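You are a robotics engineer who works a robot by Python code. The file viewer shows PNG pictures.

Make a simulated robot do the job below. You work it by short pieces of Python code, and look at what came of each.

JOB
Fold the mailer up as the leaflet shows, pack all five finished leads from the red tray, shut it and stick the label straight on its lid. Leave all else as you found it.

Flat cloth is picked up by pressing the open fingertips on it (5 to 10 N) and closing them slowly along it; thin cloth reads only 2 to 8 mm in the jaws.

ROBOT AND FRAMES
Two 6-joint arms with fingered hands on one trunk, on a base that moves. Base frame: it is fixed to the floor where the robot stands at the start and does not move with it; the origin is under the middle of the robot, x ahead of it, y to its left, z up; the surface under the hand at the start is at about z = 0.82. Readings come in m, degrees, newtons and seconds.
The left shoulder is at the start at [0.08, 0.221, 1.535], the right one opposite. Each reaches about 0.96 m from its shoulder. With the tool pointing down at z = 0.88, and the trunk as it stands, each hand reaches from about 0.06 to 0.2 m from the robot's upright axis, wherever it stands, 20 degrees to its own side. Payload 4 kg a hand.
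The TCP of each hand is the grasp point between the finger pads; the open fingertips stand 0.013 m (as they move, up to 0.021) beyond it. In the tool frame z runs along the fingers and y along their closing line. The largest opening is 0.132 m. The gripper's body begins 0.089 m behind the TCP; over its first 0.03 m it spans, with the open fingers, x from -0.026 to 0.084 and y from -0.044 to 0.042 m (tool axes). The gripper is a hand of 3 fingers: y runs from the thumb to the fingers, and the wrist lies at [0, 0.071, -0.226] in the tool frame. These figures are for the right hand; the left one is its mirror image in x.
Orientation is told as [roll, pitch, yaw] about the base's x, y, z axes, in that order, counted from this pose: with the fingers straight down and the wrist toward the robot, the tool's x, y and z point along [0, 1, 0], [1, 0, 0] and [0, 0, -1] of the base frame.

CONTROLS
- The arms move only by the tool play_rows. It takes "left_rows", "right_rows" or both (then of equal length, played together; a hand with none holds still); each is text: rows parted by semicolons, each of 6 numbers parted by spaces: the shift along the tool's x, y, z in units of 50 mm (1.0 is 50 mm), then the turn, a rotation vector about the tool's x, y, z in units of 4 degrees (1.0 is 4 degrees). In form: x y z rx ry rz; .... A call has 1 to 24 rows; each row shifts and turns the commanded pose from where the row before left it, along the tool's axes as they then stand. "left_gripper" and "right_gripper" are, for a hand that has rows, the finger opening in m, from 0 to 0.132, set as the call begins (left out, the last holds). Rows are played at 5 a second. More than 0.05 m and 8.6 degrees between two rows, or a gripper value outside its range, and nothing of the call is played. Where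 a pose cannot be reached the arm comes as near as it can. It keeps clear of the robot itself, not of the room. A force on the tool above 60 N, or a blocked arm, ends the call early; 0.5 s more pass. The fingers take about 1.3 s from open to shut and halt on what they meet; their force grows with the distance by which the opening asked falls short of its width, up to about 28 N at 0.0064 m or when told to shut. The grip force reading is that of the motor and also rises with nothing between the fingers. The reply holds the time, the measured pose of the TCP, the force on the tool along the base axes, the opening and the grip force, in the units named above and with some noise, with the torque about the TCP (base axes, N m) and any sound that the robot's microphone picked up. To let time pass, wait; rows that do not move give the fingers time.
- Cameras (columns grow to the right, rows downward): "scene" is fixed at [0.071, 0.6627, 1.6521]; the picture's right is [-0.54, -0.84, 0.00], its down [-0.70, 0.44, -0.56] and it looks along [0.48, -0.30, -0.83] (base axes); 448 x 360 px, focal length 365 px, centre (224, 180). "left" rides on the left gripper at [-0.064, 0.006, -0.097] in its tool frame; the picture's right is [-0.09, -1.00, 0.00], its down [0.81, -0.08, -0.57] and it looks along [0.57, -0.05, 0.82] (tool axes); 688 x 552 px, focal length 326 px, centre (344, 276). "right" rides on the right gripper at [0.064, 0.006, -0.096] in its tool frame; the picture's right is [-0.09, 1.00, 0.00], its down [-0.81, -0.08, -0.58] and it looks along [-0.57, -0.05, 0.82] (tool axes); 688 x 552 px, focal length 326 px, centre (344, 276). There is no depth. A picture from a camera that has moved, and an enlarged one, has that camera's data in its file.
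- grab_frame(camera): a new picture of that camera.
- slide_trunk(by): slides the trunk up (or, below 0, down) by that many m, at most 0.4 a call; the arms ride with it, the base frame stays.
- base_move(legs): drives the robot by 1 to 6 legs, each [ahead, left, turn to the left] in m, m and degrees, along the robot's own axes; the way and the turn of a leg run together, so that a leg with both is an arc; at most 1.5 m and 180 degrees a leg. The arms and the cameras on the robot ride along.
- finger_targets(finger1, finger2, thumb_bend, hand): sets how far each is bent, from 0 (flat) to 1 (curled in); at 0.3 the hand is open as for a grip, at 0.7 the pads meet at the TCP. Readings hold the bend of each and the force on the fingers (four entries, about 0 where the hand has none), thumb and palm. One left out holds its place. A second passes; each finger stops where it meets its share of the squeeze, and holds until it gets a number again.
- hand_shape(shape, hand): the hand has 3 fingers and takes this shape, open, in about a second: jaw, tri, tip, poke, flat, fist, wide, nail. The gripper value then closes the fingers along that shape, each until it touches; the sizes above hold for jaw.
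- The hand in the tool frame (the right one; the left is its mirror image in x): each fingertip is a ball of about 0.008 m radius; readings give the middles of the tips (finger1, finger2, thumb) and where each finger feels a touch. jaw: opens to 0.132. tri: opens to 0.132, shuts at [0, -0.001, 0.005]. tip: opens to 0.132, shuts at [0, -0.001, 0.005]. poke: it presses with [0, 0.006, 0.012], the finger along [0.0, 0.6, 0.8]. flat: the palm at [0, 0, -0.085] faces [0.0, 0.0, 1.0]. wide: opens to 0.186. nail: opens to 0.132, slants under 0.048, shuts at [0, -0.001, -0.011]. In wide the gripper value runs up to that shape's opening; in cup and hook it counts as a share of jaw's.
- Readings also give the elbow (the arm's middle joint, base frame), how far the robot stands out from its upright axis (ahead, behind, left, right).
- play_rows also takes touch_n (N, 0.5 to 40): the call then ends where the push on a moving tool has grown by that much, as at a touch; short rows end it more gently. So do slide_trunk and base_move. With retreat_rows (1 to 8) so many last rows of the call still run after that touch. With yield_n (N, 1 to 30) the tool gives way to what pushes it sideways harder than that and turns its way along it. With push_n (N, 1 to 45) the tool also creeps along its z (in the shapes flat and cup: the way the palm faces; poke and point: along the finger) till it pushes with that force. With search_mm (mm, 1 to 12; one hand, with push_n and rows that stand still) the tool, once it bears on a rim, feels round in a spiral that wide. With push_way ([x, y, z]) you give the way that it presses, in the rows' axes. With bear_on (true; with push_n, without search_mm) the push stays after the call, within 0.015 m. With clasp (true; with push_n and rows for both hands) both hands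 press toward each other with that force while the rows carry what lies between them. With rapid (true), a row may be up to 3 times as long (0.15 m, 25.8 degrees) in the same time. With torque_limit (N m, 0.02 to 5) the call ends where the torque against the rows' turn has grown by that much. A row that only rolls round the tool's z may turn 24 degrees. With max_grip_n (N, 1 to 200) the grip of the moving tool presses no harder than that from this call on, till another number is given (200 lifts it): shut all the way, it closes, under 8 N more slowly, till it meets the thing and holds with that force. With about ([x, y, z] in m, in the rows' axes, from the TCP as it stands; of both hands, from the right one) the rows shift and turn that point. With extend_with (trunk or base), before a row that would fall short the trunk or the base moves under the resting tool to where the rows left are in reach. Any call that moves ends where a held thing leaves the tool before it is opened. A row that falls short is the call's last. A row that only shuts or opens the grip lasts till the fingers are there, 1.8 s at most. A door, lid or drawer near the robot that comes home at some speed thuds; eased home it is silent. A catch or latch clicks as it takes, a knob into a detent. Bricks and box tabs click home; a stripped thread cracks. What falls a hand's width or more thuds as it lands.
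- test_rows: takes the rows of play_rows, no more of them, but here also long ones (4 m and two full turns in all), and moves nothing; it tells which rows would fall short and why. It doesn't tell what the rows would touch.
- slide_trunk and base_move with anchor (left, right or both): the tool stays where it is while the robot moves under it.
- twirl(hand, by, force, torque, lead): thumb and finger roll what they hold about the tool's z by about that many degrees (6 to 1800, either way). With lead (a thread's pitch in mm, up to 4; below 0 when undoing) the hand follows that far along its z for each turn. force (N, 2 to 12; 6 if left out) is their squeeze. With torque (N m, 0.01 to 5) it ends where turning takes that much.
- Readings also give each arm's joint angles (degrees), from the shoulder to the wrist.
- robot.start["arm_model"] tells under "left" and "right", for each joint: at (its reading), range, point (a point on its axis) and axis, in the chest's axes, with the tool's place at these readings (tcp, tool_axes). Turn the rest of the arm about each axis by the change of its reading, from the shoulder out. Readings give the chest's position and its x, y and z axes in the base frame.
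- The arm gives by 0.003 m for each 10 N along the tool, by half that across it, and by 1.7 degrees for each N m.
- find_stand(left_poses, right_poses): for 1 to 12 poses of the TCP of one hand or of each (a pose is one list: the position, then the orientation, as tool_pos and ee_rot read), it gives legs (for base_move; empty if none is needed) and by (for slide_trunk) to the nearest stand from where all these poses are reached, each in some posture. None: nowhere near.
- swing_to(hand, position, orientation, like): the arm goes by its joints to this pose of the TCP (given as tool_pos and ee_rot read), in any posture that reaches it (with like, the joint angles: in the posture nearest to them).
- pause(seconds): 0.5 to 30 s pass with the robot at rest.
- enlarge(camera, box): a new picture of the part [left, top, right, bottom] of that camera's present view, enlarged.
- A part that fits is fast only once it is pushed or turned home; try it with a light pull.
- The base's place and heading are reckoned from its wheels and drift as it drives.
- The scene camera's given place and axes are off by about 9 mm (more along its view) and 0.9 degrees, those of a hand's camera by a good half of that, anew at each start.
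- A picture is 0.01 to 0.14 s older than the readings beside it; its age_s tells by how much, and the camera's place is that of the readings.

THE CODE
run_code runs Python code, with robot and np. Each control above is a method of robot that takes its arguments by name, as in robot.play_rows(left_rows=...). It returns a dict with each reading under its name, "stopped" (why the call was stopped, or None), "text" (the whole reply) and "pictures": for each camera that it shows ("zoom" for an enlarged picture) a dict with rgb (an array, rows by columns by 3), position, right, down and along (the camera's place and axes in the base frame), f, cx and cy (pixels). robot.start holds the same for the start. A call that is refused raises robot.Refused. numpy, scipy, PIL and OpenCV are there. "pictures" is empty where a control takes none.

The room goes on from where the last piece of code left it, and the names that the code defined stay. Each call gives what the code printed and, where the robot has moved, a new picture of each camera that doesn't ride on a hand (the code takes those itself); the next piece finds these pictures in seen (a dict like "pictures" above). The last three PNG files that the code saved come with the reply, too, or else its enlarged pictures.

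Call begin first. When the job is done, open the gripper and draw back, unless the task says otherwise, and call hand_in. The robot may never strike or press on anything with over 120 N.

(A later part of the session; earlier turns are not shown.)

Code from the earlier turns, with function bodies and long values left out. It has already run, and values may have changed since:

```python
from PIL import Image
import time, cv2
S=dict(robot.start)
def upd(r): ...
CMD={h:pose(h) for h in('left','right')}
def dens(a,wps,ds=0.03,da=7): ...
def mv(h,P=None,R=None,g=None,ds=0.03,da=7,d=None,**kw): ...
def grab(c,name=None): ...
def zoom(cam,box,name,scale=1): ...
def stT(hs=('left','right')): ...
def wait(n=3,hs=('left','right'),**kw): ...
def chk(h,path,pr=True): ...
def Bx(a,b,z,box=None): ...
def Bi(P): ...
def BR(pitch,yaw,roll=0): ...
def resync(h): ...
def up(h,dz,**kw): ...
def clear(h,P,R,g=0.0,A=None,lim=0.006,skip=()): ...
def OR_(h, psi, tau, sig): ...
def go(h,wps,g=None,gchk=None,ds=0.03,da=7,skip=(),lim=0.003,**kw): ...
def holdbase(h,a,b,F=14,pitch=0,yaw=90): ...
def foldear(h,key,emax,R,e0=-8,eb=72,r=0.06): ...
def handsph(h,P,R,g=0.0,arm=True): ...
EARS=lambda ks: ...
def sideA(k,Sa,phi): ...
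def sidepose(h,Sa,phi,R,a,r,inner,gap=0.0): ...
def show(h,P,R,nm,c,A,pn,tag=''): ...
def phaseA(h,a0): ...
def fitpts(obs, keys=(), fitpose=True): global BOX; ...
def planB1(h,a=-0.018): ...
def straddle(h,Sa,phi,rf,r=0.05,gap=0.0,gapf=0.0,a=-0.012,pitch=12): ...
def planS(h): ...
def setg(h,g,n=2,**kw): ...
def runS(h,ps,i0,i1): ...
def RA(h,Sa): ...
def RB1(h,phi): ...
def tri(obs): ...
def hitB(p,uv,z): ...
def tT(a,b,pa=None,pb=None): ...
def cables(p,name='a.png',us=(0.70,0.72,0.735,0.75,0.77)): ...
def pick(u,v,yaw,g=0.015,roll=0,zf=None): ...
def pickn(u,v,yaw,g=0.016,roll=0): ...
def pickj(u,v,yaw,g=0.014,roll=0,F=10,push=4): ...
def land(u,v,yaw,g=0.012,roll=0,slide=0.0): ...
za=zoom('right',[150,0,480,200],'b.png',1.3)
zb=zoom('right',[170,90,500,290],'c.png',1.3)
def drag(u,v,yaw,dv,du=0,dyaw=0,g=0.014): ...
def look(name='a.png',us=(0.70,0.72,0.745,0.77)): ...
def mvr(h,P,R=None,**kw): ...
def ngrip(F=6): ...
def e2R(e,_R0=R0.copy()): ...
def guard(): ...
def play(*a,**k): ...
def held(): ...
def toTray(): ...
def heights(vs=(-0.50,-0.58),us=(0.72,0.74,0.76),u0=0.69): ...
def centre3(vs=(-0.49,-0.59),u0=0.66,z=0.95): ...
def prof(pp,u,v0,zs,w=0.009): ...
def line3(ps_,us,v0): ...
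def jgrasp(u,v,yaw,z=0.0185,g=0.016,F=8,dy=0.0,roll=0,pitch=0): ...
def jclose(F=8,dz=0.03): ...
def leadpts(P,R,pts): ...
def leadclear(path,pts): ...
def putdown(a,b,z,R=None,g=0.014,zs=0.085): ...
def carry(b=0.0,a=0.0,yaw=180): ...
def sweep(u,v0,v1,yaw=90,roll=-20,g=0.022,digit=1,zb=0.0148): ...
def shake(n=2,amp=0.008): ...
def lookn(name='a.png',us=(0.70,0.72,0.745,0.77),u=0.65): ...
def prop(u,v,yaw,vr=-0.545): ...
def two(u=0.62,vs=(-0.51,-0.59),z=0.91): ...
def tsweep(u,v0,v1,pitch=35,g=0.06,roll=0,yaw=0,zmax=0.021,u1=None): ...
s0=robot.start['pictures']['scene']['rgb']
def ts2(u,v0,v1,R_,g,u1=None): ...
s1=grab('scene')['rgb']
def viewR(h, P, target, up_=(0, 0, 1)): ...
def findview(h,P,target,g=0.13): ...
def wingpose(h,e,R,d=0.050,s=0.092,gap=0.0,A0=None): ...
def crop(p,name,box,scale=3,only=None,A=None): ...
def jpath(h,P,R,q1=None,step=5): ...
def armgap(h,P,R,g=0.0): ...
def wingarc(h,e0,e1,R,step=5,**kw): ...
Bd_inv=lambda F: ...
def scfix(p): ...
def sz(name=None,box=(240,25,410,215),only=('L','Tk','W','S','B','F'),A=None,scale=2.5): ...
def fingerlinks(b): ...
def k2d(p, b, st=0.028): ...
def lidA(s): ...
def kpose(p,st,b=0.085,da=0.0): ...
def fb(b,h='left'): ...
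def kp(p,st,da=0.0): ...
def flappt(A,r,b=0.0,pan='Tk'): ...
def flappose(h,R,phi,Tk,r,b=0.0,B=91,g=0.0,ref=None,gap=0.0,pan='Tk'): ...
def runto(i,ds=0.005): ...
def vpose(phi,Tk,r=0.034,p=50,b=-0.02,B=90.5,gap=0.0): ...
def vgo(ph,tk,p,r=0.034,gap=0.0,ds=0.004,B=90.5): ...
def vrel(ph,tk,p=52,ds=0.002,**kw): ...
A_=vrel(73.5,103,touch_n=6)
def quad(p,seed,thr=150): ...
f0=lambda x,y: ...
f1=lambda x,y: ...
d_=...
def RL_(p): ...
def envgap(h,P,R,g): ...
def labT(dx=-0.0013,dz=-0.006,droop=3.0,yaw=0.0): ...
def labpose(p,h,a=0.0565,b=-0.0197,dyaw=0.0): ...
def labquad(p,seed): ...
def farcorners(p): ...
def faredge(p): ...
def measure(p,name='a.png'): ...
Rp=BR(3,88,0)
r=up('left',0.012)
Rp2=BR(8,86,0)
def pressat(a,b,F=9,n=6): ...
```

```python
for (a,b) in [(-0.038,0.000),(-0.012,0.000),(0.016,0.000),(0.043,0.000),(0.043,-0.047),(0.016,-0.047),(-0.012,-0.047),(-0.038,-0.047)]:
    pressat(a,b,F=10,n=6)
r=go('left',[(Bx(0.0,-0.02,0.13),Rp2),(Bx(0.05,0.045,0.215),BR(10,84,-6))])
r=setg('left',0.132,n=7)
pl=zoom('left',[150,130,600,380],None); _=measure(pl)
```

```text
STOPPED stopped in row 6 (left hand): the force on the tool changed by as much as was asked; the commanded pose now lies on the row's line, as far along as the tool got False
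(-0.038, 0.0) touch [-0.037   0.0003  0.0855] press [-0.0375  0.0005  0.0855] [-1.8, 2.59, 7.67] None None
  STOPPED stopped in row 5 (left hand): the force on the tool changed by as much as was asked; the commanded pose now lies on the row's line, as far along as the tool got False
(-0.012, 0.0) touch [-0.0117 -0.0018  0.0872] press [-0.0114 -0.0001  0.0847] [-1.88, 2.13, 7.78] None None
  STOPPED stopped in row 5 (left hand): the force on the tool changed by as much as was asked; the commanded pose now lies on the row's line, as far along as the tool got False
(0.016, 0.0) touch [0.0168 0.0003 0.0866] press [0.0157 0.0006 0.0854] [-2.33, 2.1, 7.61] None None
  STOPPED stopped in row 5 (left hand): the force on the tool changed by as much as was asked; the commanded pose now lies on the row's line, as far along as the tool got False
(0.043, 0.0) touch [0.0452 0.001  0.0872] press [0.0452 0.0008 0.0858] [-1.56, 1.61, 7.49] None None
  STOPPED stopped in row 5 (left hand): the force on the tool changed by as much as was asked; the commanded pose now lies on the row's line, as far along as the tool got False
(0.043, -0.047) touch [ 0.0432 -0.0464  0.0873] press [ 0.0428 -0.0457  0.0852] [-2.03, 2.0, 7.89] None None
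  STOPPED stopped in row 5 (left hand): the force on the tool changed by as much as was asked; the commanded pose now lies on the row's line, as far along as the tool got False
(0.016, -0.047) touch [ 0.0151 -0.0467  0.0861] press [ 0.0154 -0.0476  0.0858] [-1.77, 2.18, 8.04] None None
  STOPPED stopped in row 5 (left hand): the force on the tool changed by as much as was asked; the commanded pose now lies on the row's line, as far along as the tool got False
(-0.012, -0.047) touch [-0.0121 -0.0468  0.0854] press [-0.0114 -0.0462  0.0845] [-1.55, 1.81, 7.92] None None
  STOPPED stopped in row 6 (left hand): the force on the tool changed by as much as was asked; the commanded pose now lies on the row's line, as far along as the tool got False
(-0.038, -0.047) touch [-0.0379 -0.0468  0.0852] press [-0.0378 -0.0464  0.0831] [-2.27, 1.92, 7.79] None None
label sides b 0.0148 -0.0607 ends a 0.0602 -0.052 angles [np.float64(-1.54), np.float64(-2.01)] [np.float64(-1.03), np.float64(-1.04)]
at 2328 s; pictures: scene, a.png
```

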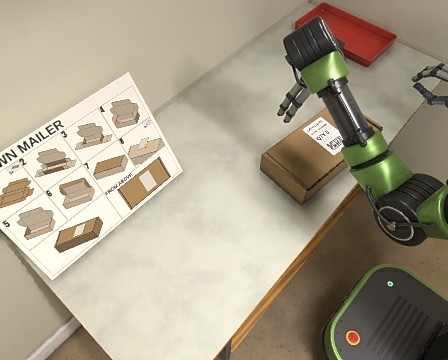

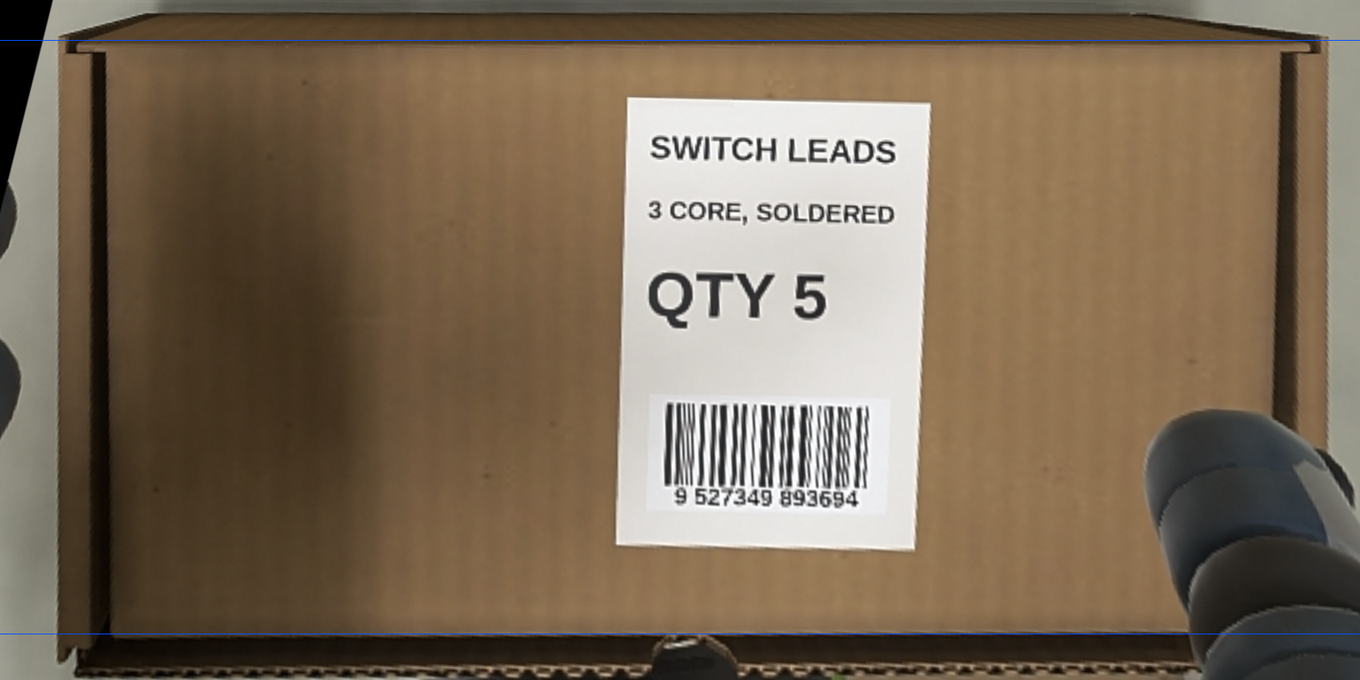

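```python
p=grab('right','a.png')
sz('b.png',box=(250,120,340,215),scale=2.5)
for h,b in [('right',-0.09),('left',0.07)]:
    for Rq,n in [(BR(0,0),'0,0'),(BR(10,0),'10,0'),(BR(20,0),'20,0'),(BR(0,180),'0,180')]:
        P=Bx(-0.004,b,0.05)
        try:
            path=jpath(h,P,Rq)
            print(h,n,chk(h,path,pr=True))
        except Exception as e: print(h,n,'ERR',e)
```

```text
right min margin -19.9 end q [ -12.   27.    0.   70.   16. -135.   25.]
right 0,0 -19.869963830245297
right min margin -15.2 end q [ -13.   20.    0.   82.   12. -130.   25.]
right 10,0 -15.234877966584548
right min margin -8.7 end q [ -15.   14.    0.   91.    8. -124.   24.]
right 20,0 -8.723362097242457
right min margin 9.1 end q [ -18.    6.    0.  100.  -16.  -69. -156.]
right 0,180 9.131966908054892
left min margin -17.9 end q [ -17.   32.    0.   62.   10. -133.   16.]
left 0,0 -17.90857114931353
left min margin -14.0 end q [ -18.   25.    0.   75.    8. -129.   16.]
left 10,0 -14.010480406285183
left min margin -7.9 end q [ -19.   18.    0.   85.    5. -123.   15.]
left 20,0 -7.853896864283371
left min margin 7.8 end q [ -21.    9.    0.   96.  -10.  -66. -164.]
left 0,180 7.82909803275021
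at 2328 s; pictures: a.png, b.png
```

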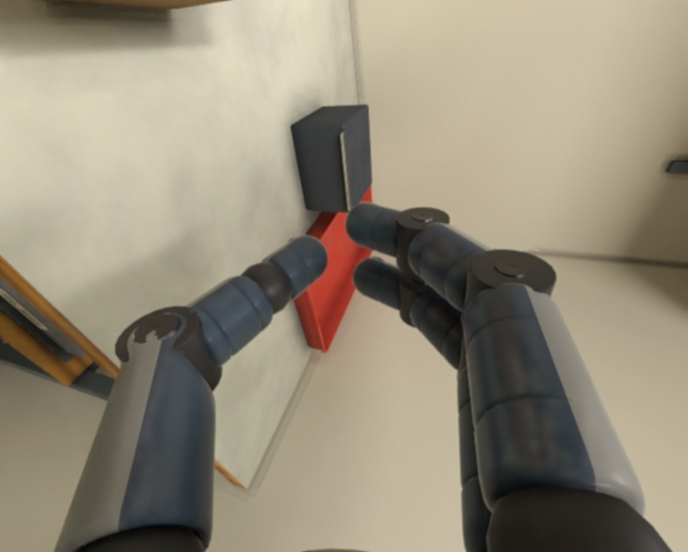

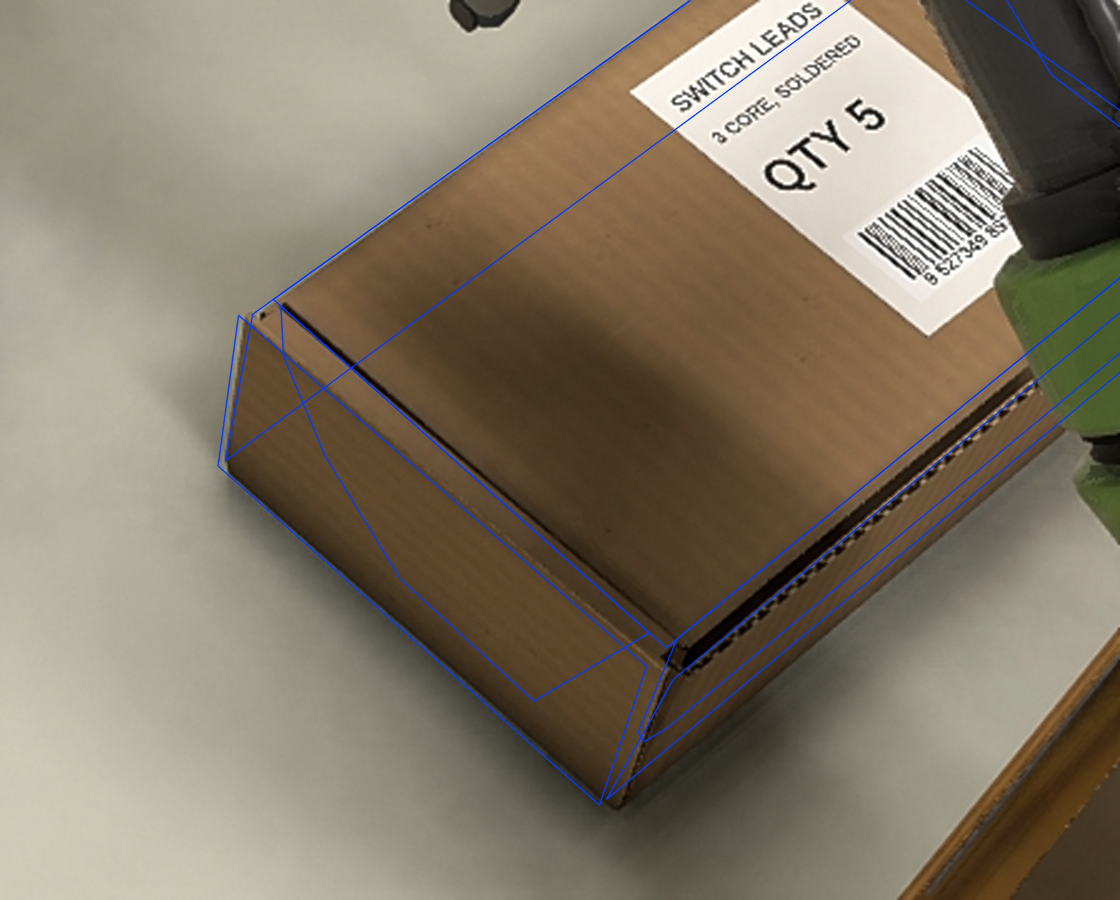

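```python
r=setg('left',0.0,n=8,max_grip_n=200)
r=go('left',[(Bx(0.05,-0.01,0.14),Rp2),(Bx(0.05,-0.02,0.102),Rp2)])
stT()
for pit,yaw in [(60,0),(70,0),(60,15),(70,15),(75,20),(50,15)]:
    for b in (-0.035,-0.05):
        Rq=BR(pit,yaw); P=Bx(-0.10,b,0.058)
        path=jpath('right',P,Rq)
        print(pit,yaw,b,round(chk('right',path,pr=False),1),armgap('right',P,Rq),clear('right',P,Rq))
```

```text
left T [ 0.5324 -0.0492  0.9218] F [0.1 0.5 0.1] gap 0.0 gf 28.7 q [-20, 25, 0, 81, 37, -90, 104]
  right T [ 0.3845 -0.2761  1.0026] F [ 0.2  0.3 -0.9] gap 0.0086 gf 0.2 q [7, -30, 0, 140, 0, -80, -1]
60 0 -0.035 10.5 (np.float64(0.05), 'flange', 'arm') [(3, 'F', 'ftip'), (6, 'F', 'ttip')]
60 0 -0.05 10.4 (np.float64(0.063), 'flange', 'arm') [(3, 'F', 'ftip'), (6, 'F', 'ttip')]
70 0 -0.035 10.3 (np.float64(0.064), 'flange', 'arm') [(3, 'F', 'ftip'), (5, 'F', 'ttip')]
70 0 -0.05 10.4 (np.float64(0.078), 'flange', 'arm') [(3, 'F', 'ftip'), (5, 'F', 'ttip')]
60 15 -0.035 10.5 (np.float64(0.034), 'flange', 'arm') [(1, 'F', 'ftip'), (6, 'F', 'ttip')]
60 15 -0.05 10.3 (np.float64(0.048), 'flange', 'arm') [(1, 'F', 'ftip'), (6, 'F', 'ttip')]
70 15 -0.035 10.5 (np.float64(0.049), 'flange', 'arm') [(2, 'F', 'ftip'), (5, 'F', 'ttip')]
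70 15 -0.05 10.6 (np.float64(0.062), 'flange', 'arm') [(2, 'F', 'ftip'), (5, 'F', 'ttip')]
75 20 -0.035 10.7 (np.float64(0.057), 'flange', 'arm') [(2, 'F', 'ftip'), (5, 'F', 'ttip')]
75 20 -0.05 10.6 (np.float64(0.069), 'flange', 'arm') [(2, 'F', 'ftip'), (5, 'F', 'ttip')]
50 15 -0.035 10.6 (np.float64(0.02), 'flange', 'arm') [(1, 'F', 'ftip'), (4, 'F', 'fmid')]
50 15 -0.05 10.5 (np.float64(0.034), 'flange', 'arm') [(1, 'F', 'ftip'), (4, 'F', 'fmid')]
at 2337 s; pictures: scene
```

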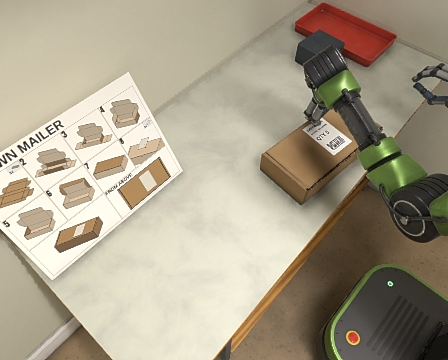

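```python
Rq=BR(72,0)
r=setg('right',0.0,n=3,max_grip_n=200)
r=go('right',[(Bx(-0.115,-0.20,0.13),Rq),(Bx(-0.118,-0.10,0.07),Rq),(Bx(-0.115,-0.045,0.056),Rq)],g=0.0)
stT()
p=grab('right','a.png'); p=grab('left','b.png')
```

```text
left T [ 0.5324 -0.0489  0.922 ] F [-0.7  0.1  0.4] gap 0.0 gf 27.6 q [-20, 25, 0, 81, 37, -90, 104]
  right T [ 0.3666 -0.0597  0.8763] F [-0.5 -0.8  0.6] gap 0.0001 gf 28.1 q [-50, -19, 0, 111, -28, -74, 59]
at 2346 s; pictures: scene, a.png, b.png
```

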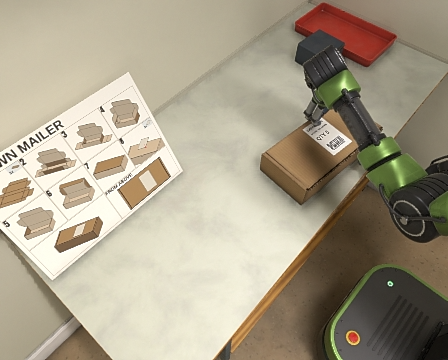

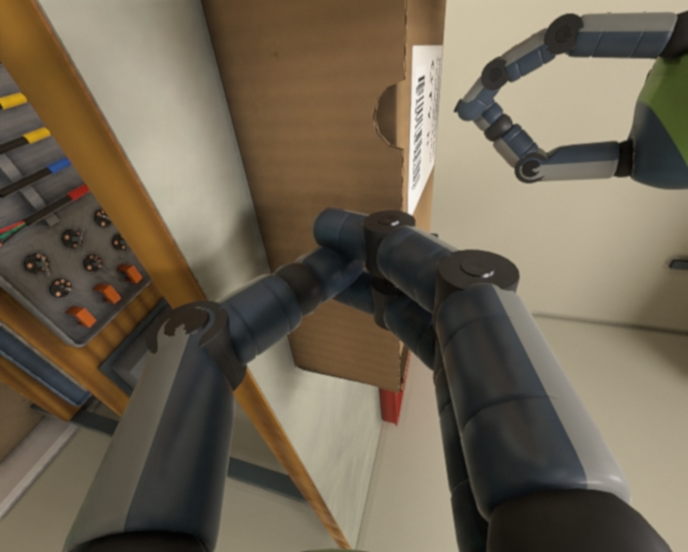

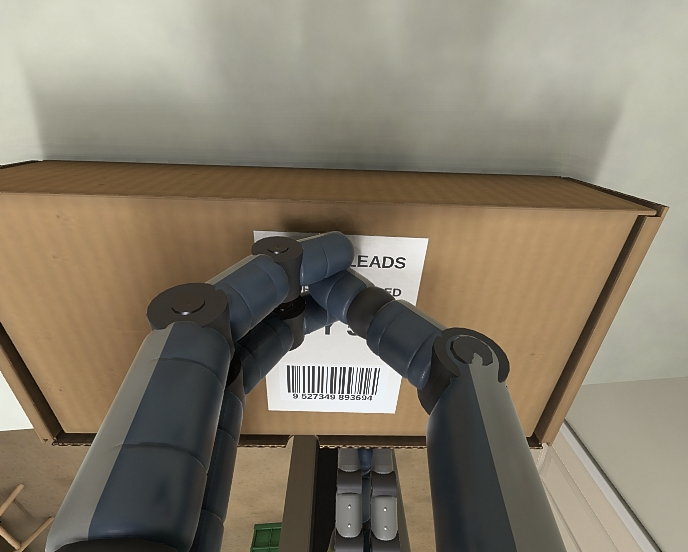

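```python
r=mv('left',Bx(0.04,-0.032,0.100),Rp2,ds=0.015)
r=mv('left',Bx(0.04,-0.032,0.082),Rp2,ds=0.004,touch_n=3)
r=wait(8,hs=('left',),push_n=10,bear_on=True)
print(np.round(Bi(np.array(r['left_tool_pos'])),4), r.get('left_mean force'))
p0=zoom('left',[20,380,600,480],'a.png')
for a in (-0.100,-0.097,-0.094,-0.092,-0.090,-0.088,-0.086):
    r=mv('right',Bx(a,-0.045,0.056),Rq,ds=0.004,touch_n=5)
    r=wait(3,hs=('right',))
    f=np.array(r['right_mean force'])
    print(a,np.round(Bi(np.array(r['right_tool_pos'])),4), f, r['left_ft_force'], r.get('heard'))
    if f[0]<-3.5: break
p1=zoom('left',[20,380,600,480],'b.png')
sz('c.png',box=(250,120,340,215),scale=2.5)
```

```text
STOPPED stopped in row 5 (left hand): the force on the tool changed by as much as was asked; the commanded pose now lies on the row's line, as far along as the tool got False
[ 0.0392 -0.0326  0.0874] [-2.27, 2.35, 8.13]
-0.1 [-0.1003 -0.0452  0.0552] [-0.03  0.08  0.19] [-0.5, 2.4, 8.6] None
-0.097 [-0.097  -0.0461  0.0562] [-0.14  0.15  0.15] [-1.7, 2.4, 8.4] None
-0.094 [-0.0945 -0.0457  0.0559] [-2.67 -0.96  0.18] [-1.4, 3.1, 9.8] None
-0.092 [-0.0935 -0.0446  0.0557] [-3.59 -1.15  1.37] [-1.0, 1.8, 9.3] None
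at 2359 s; pictures: scene, a.png, b.png, c.png
```

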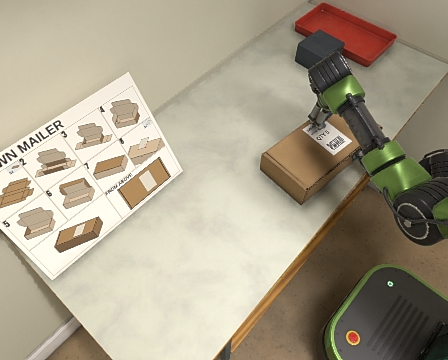

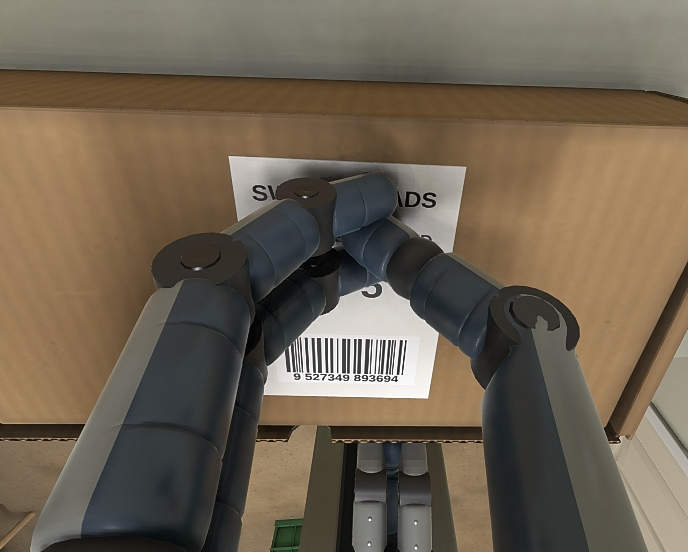

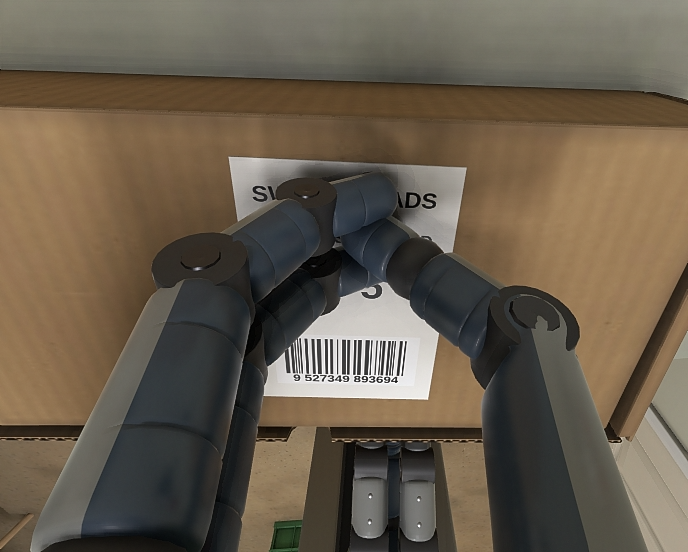

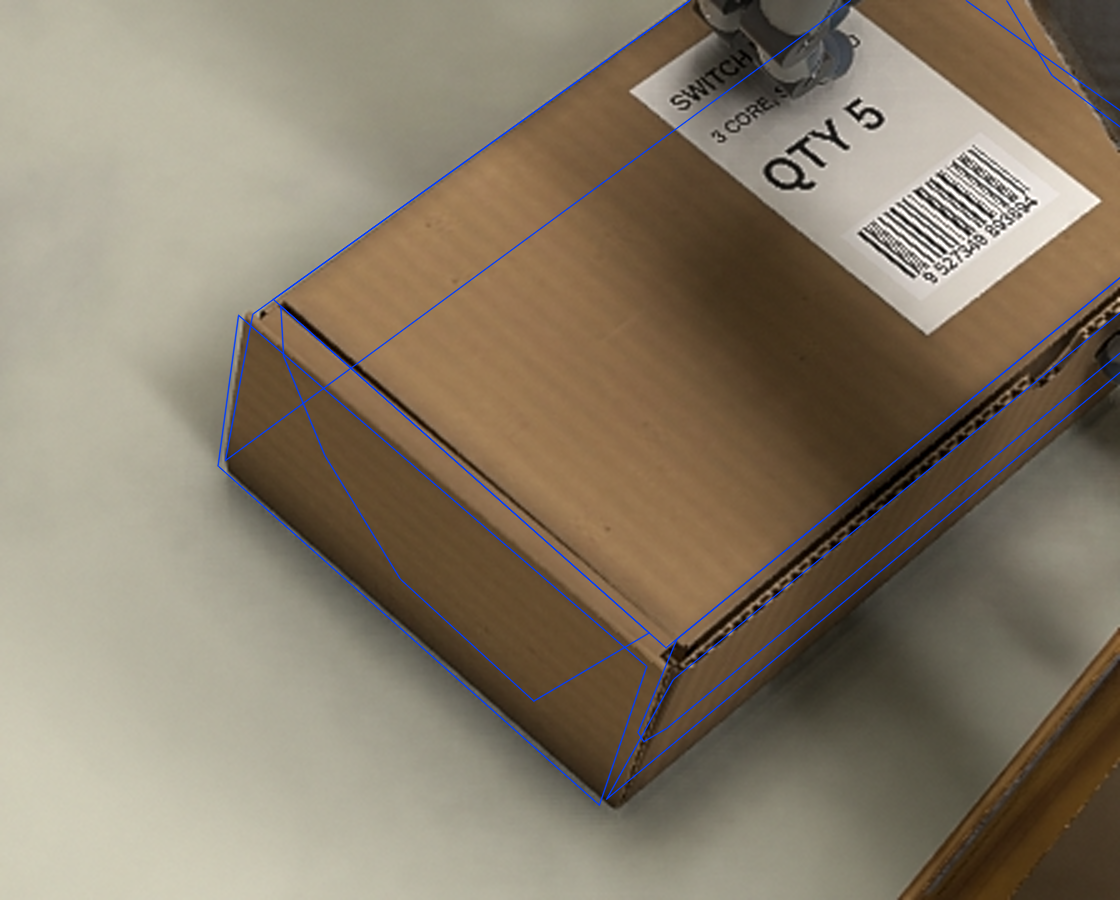

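```python
for a in (-0.090,-0.0885,-0.087,-0.0855,-0.084):
    r=mv('right',Bx(a,-0.045,0.056),Rq,ds=0.004,touch_n=5)
    r=wait(3,hs=('right',))
    f=np.array(r['right_mean force'])
    print(a,np.round(Bi(np.array(r['right_tool_pos'])),4), f, r['left_ft_force'], r.get('heard'))
    if f[0]<-6.5: break
p1=zoom('left',[20,380,600,480],'b.png')
sz('c.png',box=(250,120,340,215),scale=2.5)
```

```text
-0.09 [-0.091  -0.0463  0.0562] [-3.96 -1.22  1.41] [-0.7, 2.0, 9.9] None
-0.0885 [-0.0909 -0.0463  0.0562] [-4.59 -1.45  1.2 ] [-1.0, 1.2, 8.7] None
-0.087 [-0.0898 -0.0461  0.056 ] [-7.77 -1.96  1.85] [2.0, 1.8, 10.1] None
at 2363 s; pictures: scene, b.png, c.png
```

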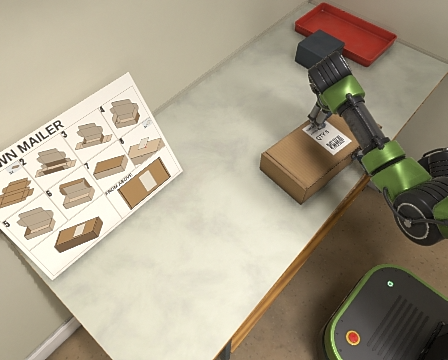

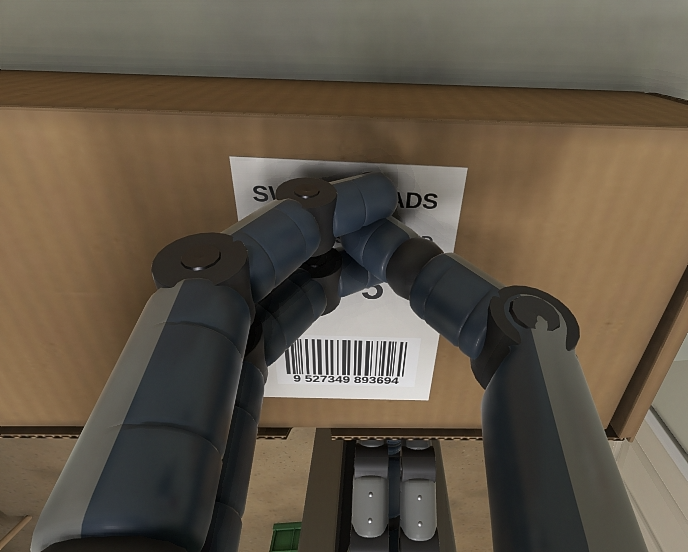

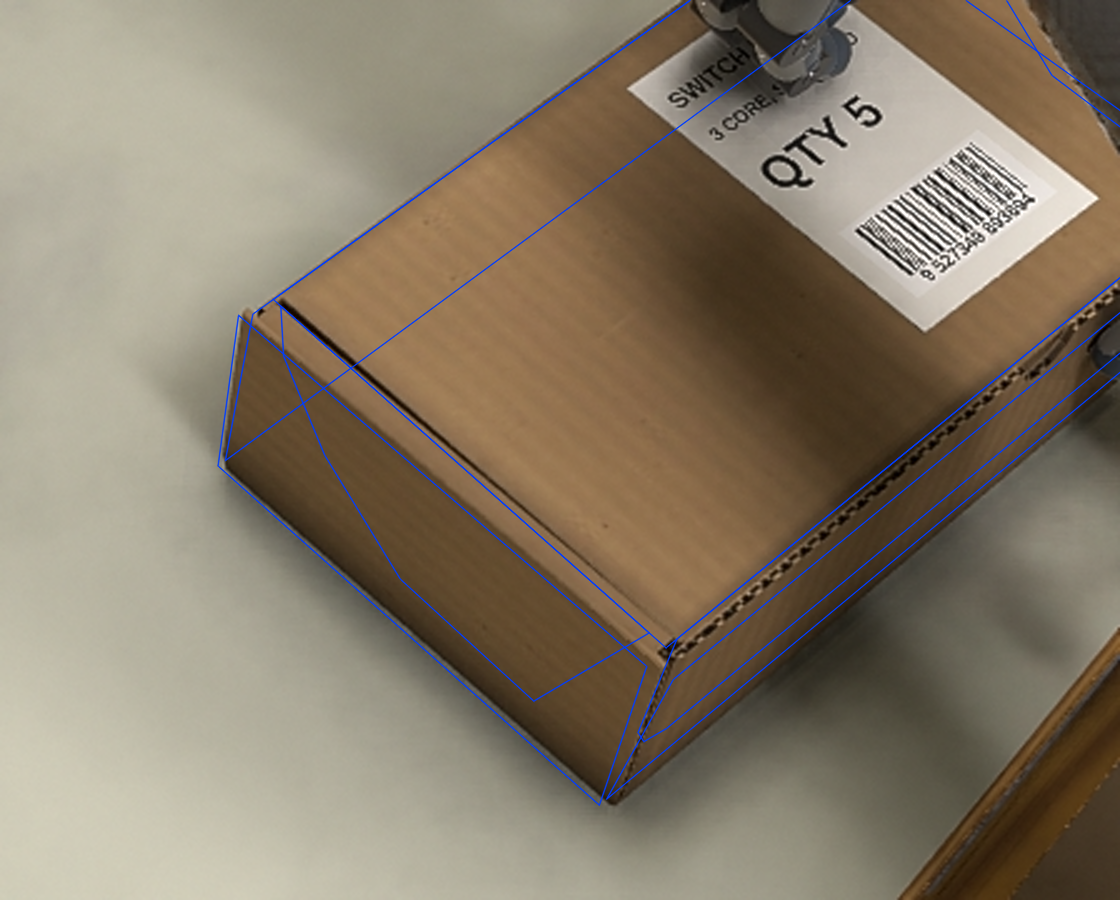

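```python
r=robot.pause(seconds=5); 
try: upd(r)
except Exception as e: print('upd',e)
r=mv('right',Bx(-0.096,-0.045,0.056),Rq,ds=0.0015)
r=mv('right',Bx(-0.118,-0.045,0.056),Rq,ds=0.008)
r=wait(4,hs=('right',))
sz('b.png',box=(250,120,340,215),scale=2.5)
r=up('left',0.015)
r=wait(6,hs=('left',))
sz('c.png',box=(250,120,340,215),scale=2.5)
stT()
```

```text
left T [ 0.5218 -0.0596  0.9236] F [-1.2 -0.1  0.6] gap 0.0 gf 27.5 q [-22, 24, 0, 83, 37, -90, 105]
  right T [ 0.3656 -0.0591  0.8761] F [ 0.3  0.  -0.2] gap 0.0001 gf 27.7 q [-51, -20, 0, 111, -28, -74, 60]
at 2374 s; pictures: scene, b.png, c.png
```

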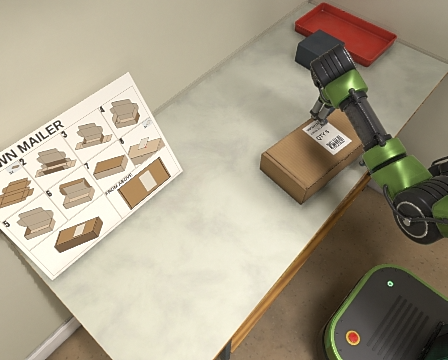

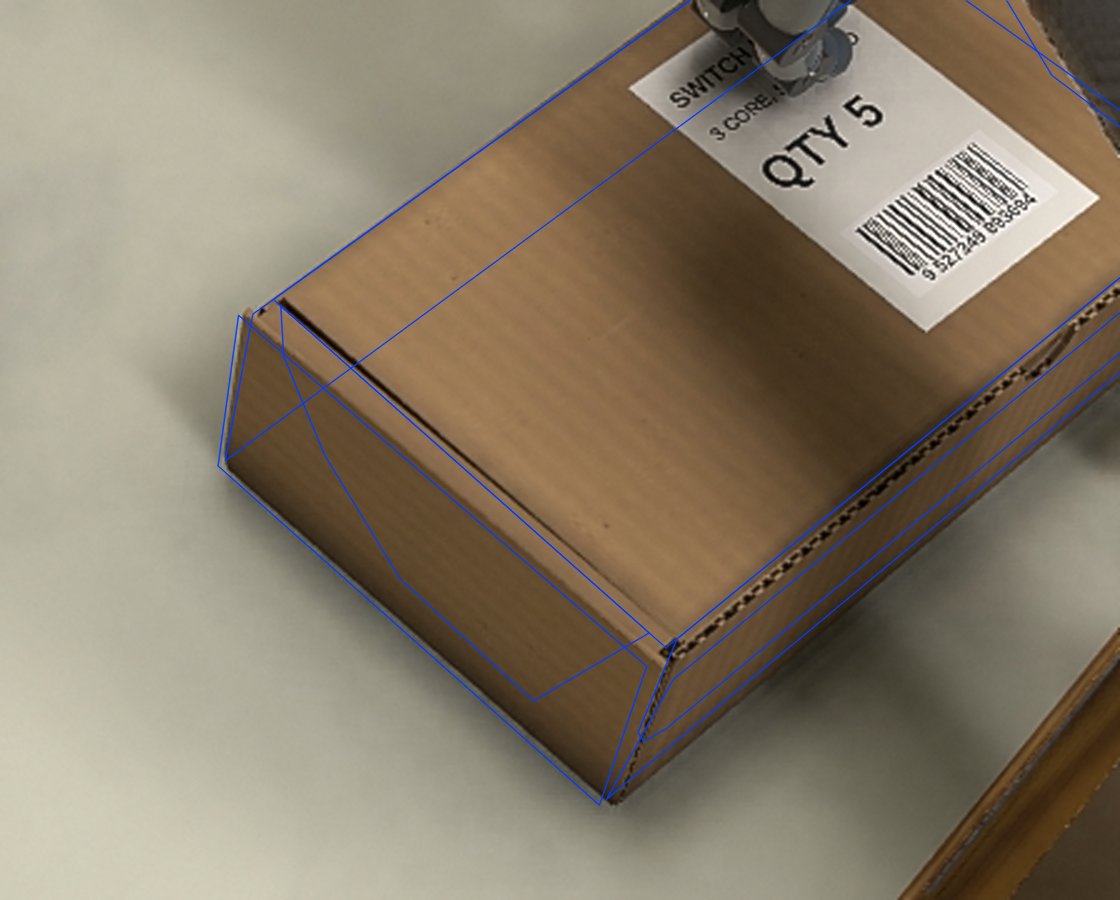

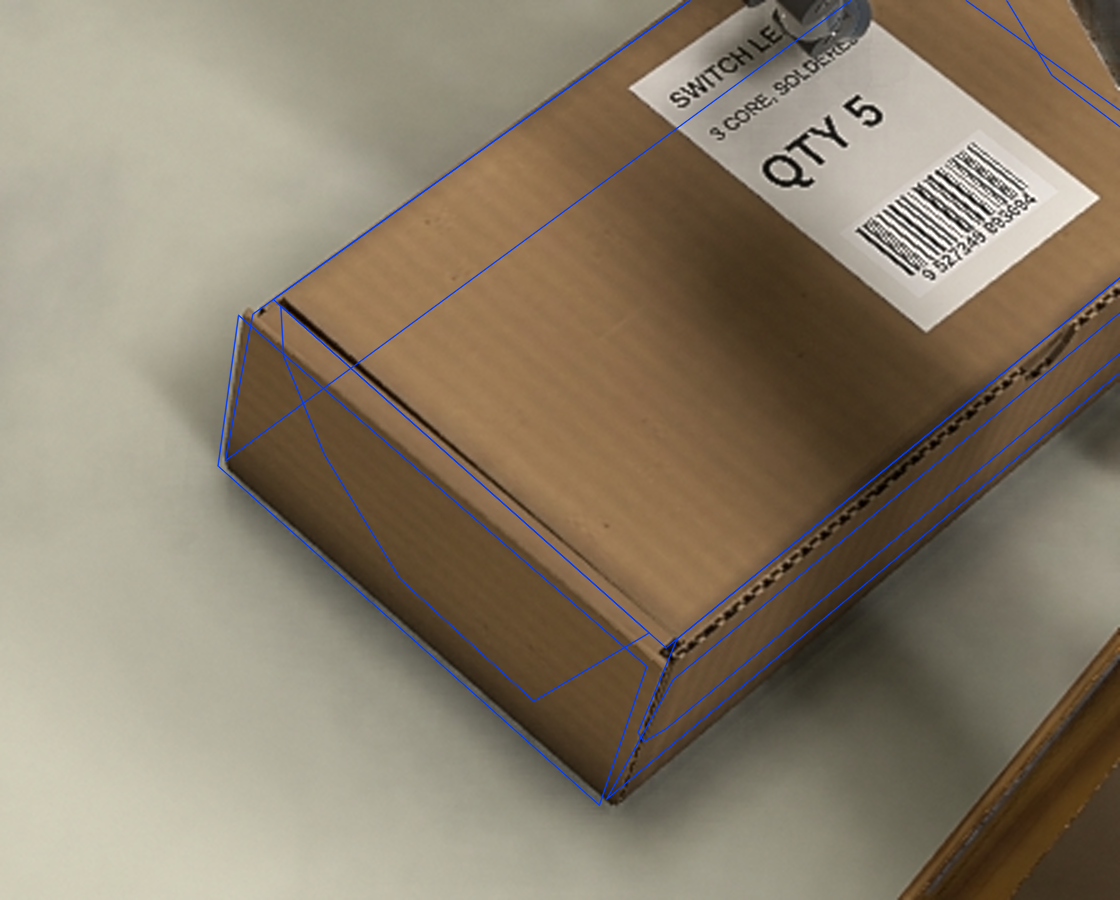

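```python
p=grab('right','b.png')
r=go('right',[(Bx(-0.125,-0.10,0.07),Rq),(Bx(-0.115,-0.20,0.13),Rq),(Bx(-0.08,-0.28,0.19),BR(70,0))],g=0.0)
r=go('left',[(Bx(0.04,-0.02,0.14),Rp2),(Bx(0.05,0.045,0.215),BR(10,84,-6))])
r=setg('left',0.132,n=7)
pl=zoom('left',[150,130,600,380],None); _=measure(pl)
```

```text
label sides b 0.0156 -0.0599 ends a 0.0613 -0.0507 angles [np.float64(-1.68), np.float64(-2.15)] [np.float64(-1.4), np.float64(-1.04)]
at 2381 s; pictures: scene, b.png, a.png
```

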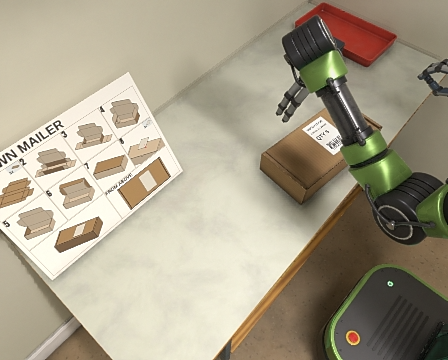

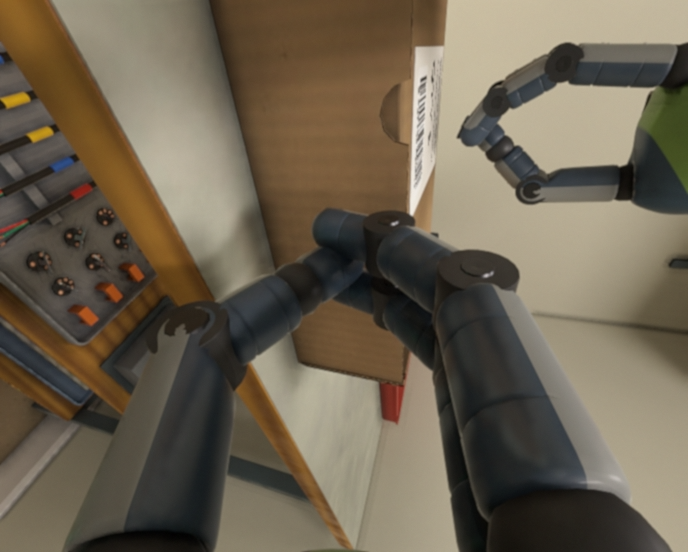

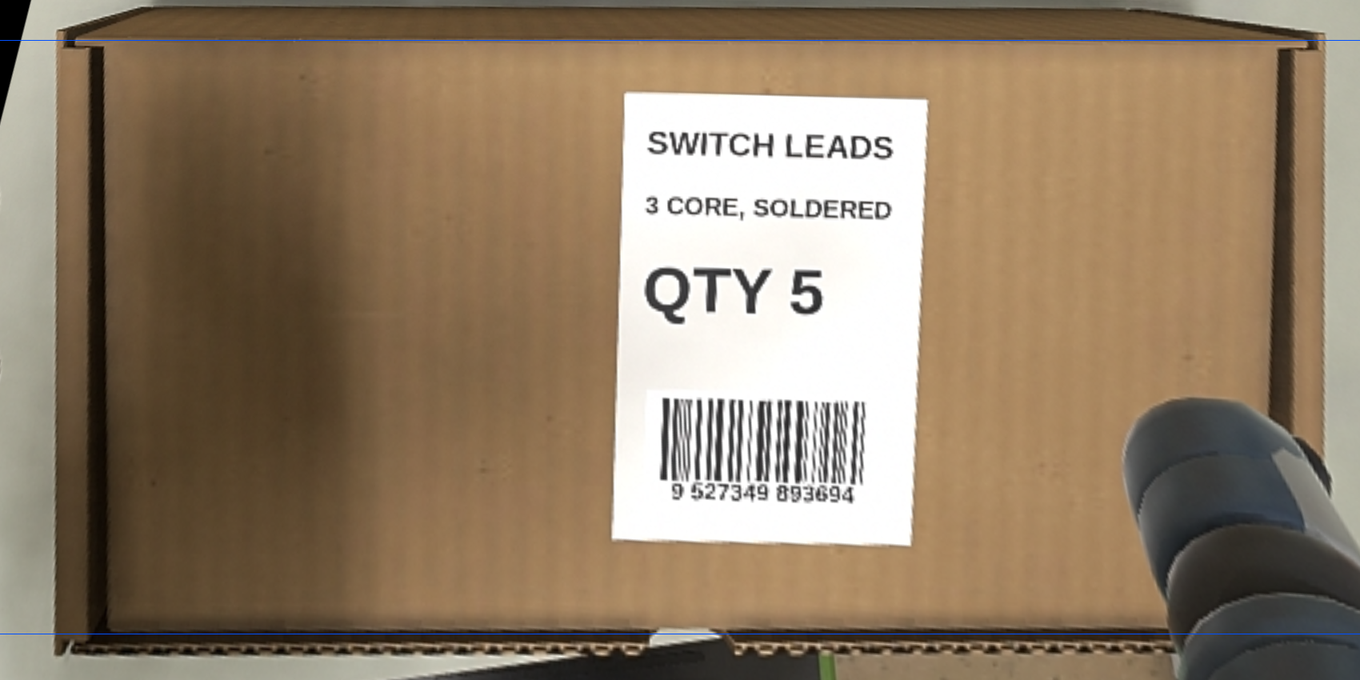

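```python
r=go('left',[(Bx(0.0,0.14,0.24),BR(25,70,0)),(Bx(-0.07,0.27,0.24),BR(50,30,0))],g=0.132)
r=go('right',[(Bx(-0.09,-0.29,0.24),BR(65,0))],g=0.132)
r=setg('right',0.132,n=7)
stT()
from PIL import Image
za=zoom('scene',[250,90,400,215],None)
r=robot.pause(seconds=30); upd(r); print(r.get('heard'))
zb=zoom('scene',[250,90,400,215],None)
A_=za['rgb'].astype(float); B_=zb['rgb'].astype(float)
import cv2
d=np.abs(cv2.GaussianBlur(A_,(5,5),0)-cv2.GaussianBlur(B_,(5,5),0)).mean(2)
print('change over 30 s: max',d.max(),'mean',d.mean())
Image.fromarray(zb['rgb']).resize((zb['rgb'].shape[1]*2,zb['rgb'].shape[0]*2),Image.LANCZOS).save('a.png')
s0=robot.start['pictures']['scene']['rgb']; s1=grab('scene')['rgb']
Image.fromarray(np.hstack([s0,s1])).resize((448*2*2,360*2),Image.LANCZOS).save('b.png')
```

```text
Traceback (most recent call last):
  File "code255", line 1, in <module>
    r=go('left',[(Bx(0.0,0.14,0.24),BR(25,70,0)),(Bx(-0.07,0.27,0.24),BR(50,30,0))],g=0.132)
  File "code57", line 6, in go
    path=dens(CMD[h],wps,ds,da); safe(h,path,gchk if gchk is not None else (g if g is not None else S[h+'_finger_gap']),skip=skip,lim=lim)
                                 ~~~~^^^^^^^^^^^^^^^^^^^^^^^^^^^^^^^^^^^^^^^^^^^^^^^^^^^^^^^^^^^^^^^^^^^^^^^^^^^^^^^^^^^^^^^^^^^^^^^^^^^^^
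  File "code57", line 4, in safe
    if m<2 or bad: raise Halt('unsafe %s margin %.1f %s'%(h,m,bad[:5]))
                   ^^^^^^^^^^^^^^^^^^^^^^^^^^^^^^^^^^^^^^^^^^^^^^^^^^^^
Halt: unsafe left margin -12.3 []
at 2381 s; pictures: none, as the robot has not moved
```

```python
cands={
 'A':[(Bx(0.04,0.14,0.21),BR(30,70,0)),(Bx(-0.03,0.27,0.20),BR(65,20,0))],
 'B':[(Bx(0.06,0.10,0.21),BR(40,84,0)),(Bx(0.03,0.22,0.21),BR(70,40,0)),(Bx(-0.07,0.28,0.22),BR(70,0,0))],
 'C':[(Bx(0.05,0.12,0.21),BR(10,84,-20)),(Bx(0.03,0.22,0.21),BR(50,50,-20)),(Bx(-0.07,0.28,0.22),BR(70,0,0))],
}
Rl=BR(70,0,0); Pl=Bx(-0.07,0.29,0.22)
path=jpath('left',Pl,Rl); print('jpath',chk('left',path))
for k,w in cands.items():
    pth=dens(CMD['left'],w,0.03,7)
    print(k,chk('left',pth))
print([ (np.round(Bi(P),3).tolist(), clear('left',P,R,g=0.132)) for P,R in path[::2]])
```

```text
left min margin 9.8 end q [ 18. -13.   0. 135.  12. -94. -20.]
jpath 9.773410597969672
left min margin 3.1 end q [  15.   -6.    0.  127.   22. -100.   -1.]
A 3.094932677707561
left min margin 11.4 end q [ 16. -14.   0. 136.  11. -94. -18.]
B 11.448444722850383
left min margin 5.2 end q [ 16. -14.   0. 136.  11. -94. -18.]
C 5.182489978469292
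[([0.054, 0.06, 0.209], []), ([0.061, 0.089, 0.201], []), ([0.064, 0.118, 0.195], []), ([0.064, 0.145, 0.193], []), ([0.061, 0.171, 0.192], []), ([0.055, 0.194, 0.194], []), ([0.046, 0.216, 0.196], []), ([0.034, 0.234, 0.2], []), ([0.019, 0.25, 0.205], []), ([0.003, 0.263, 0.209], []), ([-0.016, 0.274, 0.213], []), ([-0.037, 0.282, 0.216], []), ([-0.058, 0.288, 0.219], [])]
at 2381 s; pictures: none, as the robot has not moved
```

```python
r=go('left',cands['B'],g=0.132)
r=go('right',[(Bx(-0.09,-0.29,0.22),BR(70,0))],g=0.132)
r=setg('right',0.132,n=7)
stT()
from PIL import Image
import cv2
za=zoom('scene',[250,90,400,215],None)
r=robot.pause(seconds=30); upd(r); print(r.get('heard'))
zb=zoom('scene',[250,90,400,215],None)
A_=za['rgb'].astype(float); B_=zb['rgb'].astype(float)
d_=np.abs(cv2.GaussianBlur(A_,(5,5),0)-cv2.GaussianBlur(B_,(5,5),0)).mean(2)
print('change over 30 s: max',d_.max(),'mean',d_.mean())
Image.fromarray(zb['rgb']).resize((zb['rgb'].shape[1]*2,zb['rgb'].shape[0]*2),Image.LANCZOS).save('a.png')
s0_=robot.start['pictures']['scene']['rgb']; s1_=grab('scene')['rgb']
Image.fromarray(np.hstack([s0_,s1_])).resize((448*2*2,360*2),Image.LANCZOS).save('b.png')
```

```text
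Traceback (most recent call last):
  File "code257", line 2, in <module>
    r=go('right',[(Bx(-0.09,-0.29,0.22),BR(70,0))],g=0.132)
                                        ~~^^^^^^
  File "code27", line 11, in BR
    def BR(pitch,yaw,roll=0): return rv([0,0,BOX[2]])@Rl(pitch,yaw,roll)
                                                      ~~^^^^^^^^^^^^^^^^
TypeError: 'numpy.ndarray' object is not callable
at 2386 s; pictures: scene
```

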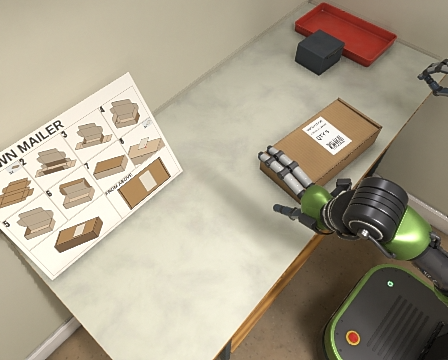

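```python
Rr_=CMD['right'][1]
r=mv('right',Bx(-0.09,-0.29,0.22),Rr_,g=0.132)
r=setg('right',0.132,n=7)
stT()
from PIL import Image
import cv2
za=zoom('scene',[250,90,400,215],None)
r=robot.pause(seconds=30); upd(r); print(r.get('heard'))
zb=zoom('scene',[250,90,400,215],None)
A_=za['rgb'].astype(float); B_=zb['rgb'].astype(float)
d_=np.abs(cv2.GaussianBlur(A_,(5,5),0)-cv2.GaussianBlur(B_,(5,5),0)).mean(2)
print('change over 30 s: max',d_.max(),'mean',d_.mean())
Image.fromarray(zb['rgb']).resize((zb['rgb'].shape[1]*2,zb['rgb'].shape[0]*2),Image.LANCZOS).save('a.png')
s0_=robot.start['pictures']['scene']['rgb']; s1_=grab('scene')['rgb']
Image.fromarray(np.hstack([s0_,s1_])).resize((448*2*2,360*2),Image.LANCZOS).save('b.png')
pz=grab('left','c.png')
```

```text
STOPPED None True
  >> right hand out of reach, approached as far as the arm can: row 1 (row 1: the arm would meet the robot's body; short by 0.005 m and 0.0 degrees)
  left T [0.4391 0.264  1.0397] F [-0.   0.3 -0.8] gap 0.132 gf 0.0 q [17, -14, 0, 136, 11, -94, -19]
  right T [ 0.3808 -0.2986  1.0234] F [-0.3 -0.7 -0.7] gap 0.1305 gf 0.0 q [14, -28, 0, 143, 4, -84, -8]
Traceback (most recent call last):
  File "code258", line 2, in <module>
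    r=mv('right',Bx(-0.09,-0.29,0.22),Rr_,g=0.132)
  File "code5", line 55, in mv
    return play(L=path,lg=g,**kw) if h=='left' else play(R=path,rg=g,**kw)
                                                    ~~~~^^^^^^^^^^^^^^^^^^
  File "code115", line 8, in play
    guard(); return _play4(*a,**k)
                    ~~~~~~^^^^^^^^
  File "code45", line 7, in play
    stT(); raise Halt(str(r['stopped']))
           ^^^^^^^^^^^^^^^^^^^^^^^^^^^^^
Halt: None
at 2386 s; pictures: scene
```

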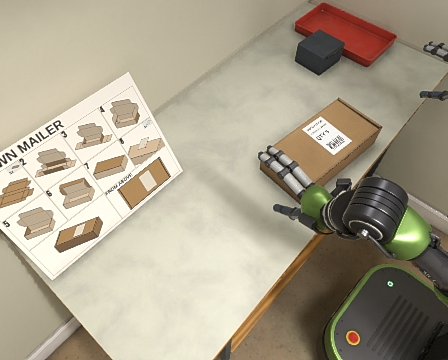

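```python
resync('right')
r=mv('right',Bx(-0.07,-0.29,0.19),Rr_,g=0.132)
r=setg('right',0.132,n=3)
stT()
from PIL import Image
import cv2
za=zoom('scene',[250,90,400,215],None)
r=robot.pause(seconds=30); upd(r); print(r.get('heard'))
zb=zoom('scene',[250,90,400,215],None)
A_=za['rgb'].astype(float); B_=zb['rgb'].astype(float)
d_=np.abs(cv2.GaussianBlur(A_,(5,5),0)-cv2.GaussianBlur(B_,(5,5),0)).mean(2)
print('change over 30 s: max',d_.max(),'mean',d_.mean())
Image.fromarray(zb['rgb']).resize((zb['rgb'].shape[1]*2,zb['rgb'].shape[0]*2),Image.LANCZOS).save('a.png')
s0_=robot.start['pictures']['scene']['rgb']; s1_=grab('scene')['rgb']
Image.fromarray(np.hstack([s0_,s1_])).resize((448*2*2,360*2),Image.LANCZOS).save('b.png')
pz=grab('left','c.png')
```

```text
STOPPED None True
  >> right hand out of reach, approached as far as the arm can: row 1 (row 1: the arm would meet the robot's body; short by 0.019 m and 1.0 degrees)
  left T [0.4391 0.264  1.0397] F [ 0.3 -0.3 -0.2] gap 0.132 gf 0.0 q [17, -14, 0, 136, 11, -94, -19]
  right T [ 0.3809 -0.2987  1.0235] F [-0.8  0.3 -0.1] gap 0.1317 gf 0.1 q [14, -28, 0, 143, 4, -84, -8]
Traceback (most recent call last):
  File "code259", line 2, in <module>
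    r=mv('right',Bx(-0.07,-0.29,0.19),Rr_,g=0.132)
  File "code5", line 55, in mv
    return play(L=path,lg=g,**kw) if h=='left' else play(R=path,rg=g,**kw)
                                                    ~~~~^^^^^^^^^^^^^^^^^^
  File "code115", line 8, in play
    guard(); return _play4(*a,**k)
                    ~~~~~~^^^^^^^^
  File "code45", line 7, in play
    stT(); raise Halt(str(r['stopped']))
           ^^^^^^^^^^^^^^^^^^^^^^^^^^^^^
Halt: None
at 2388 s; pictures: scene
```

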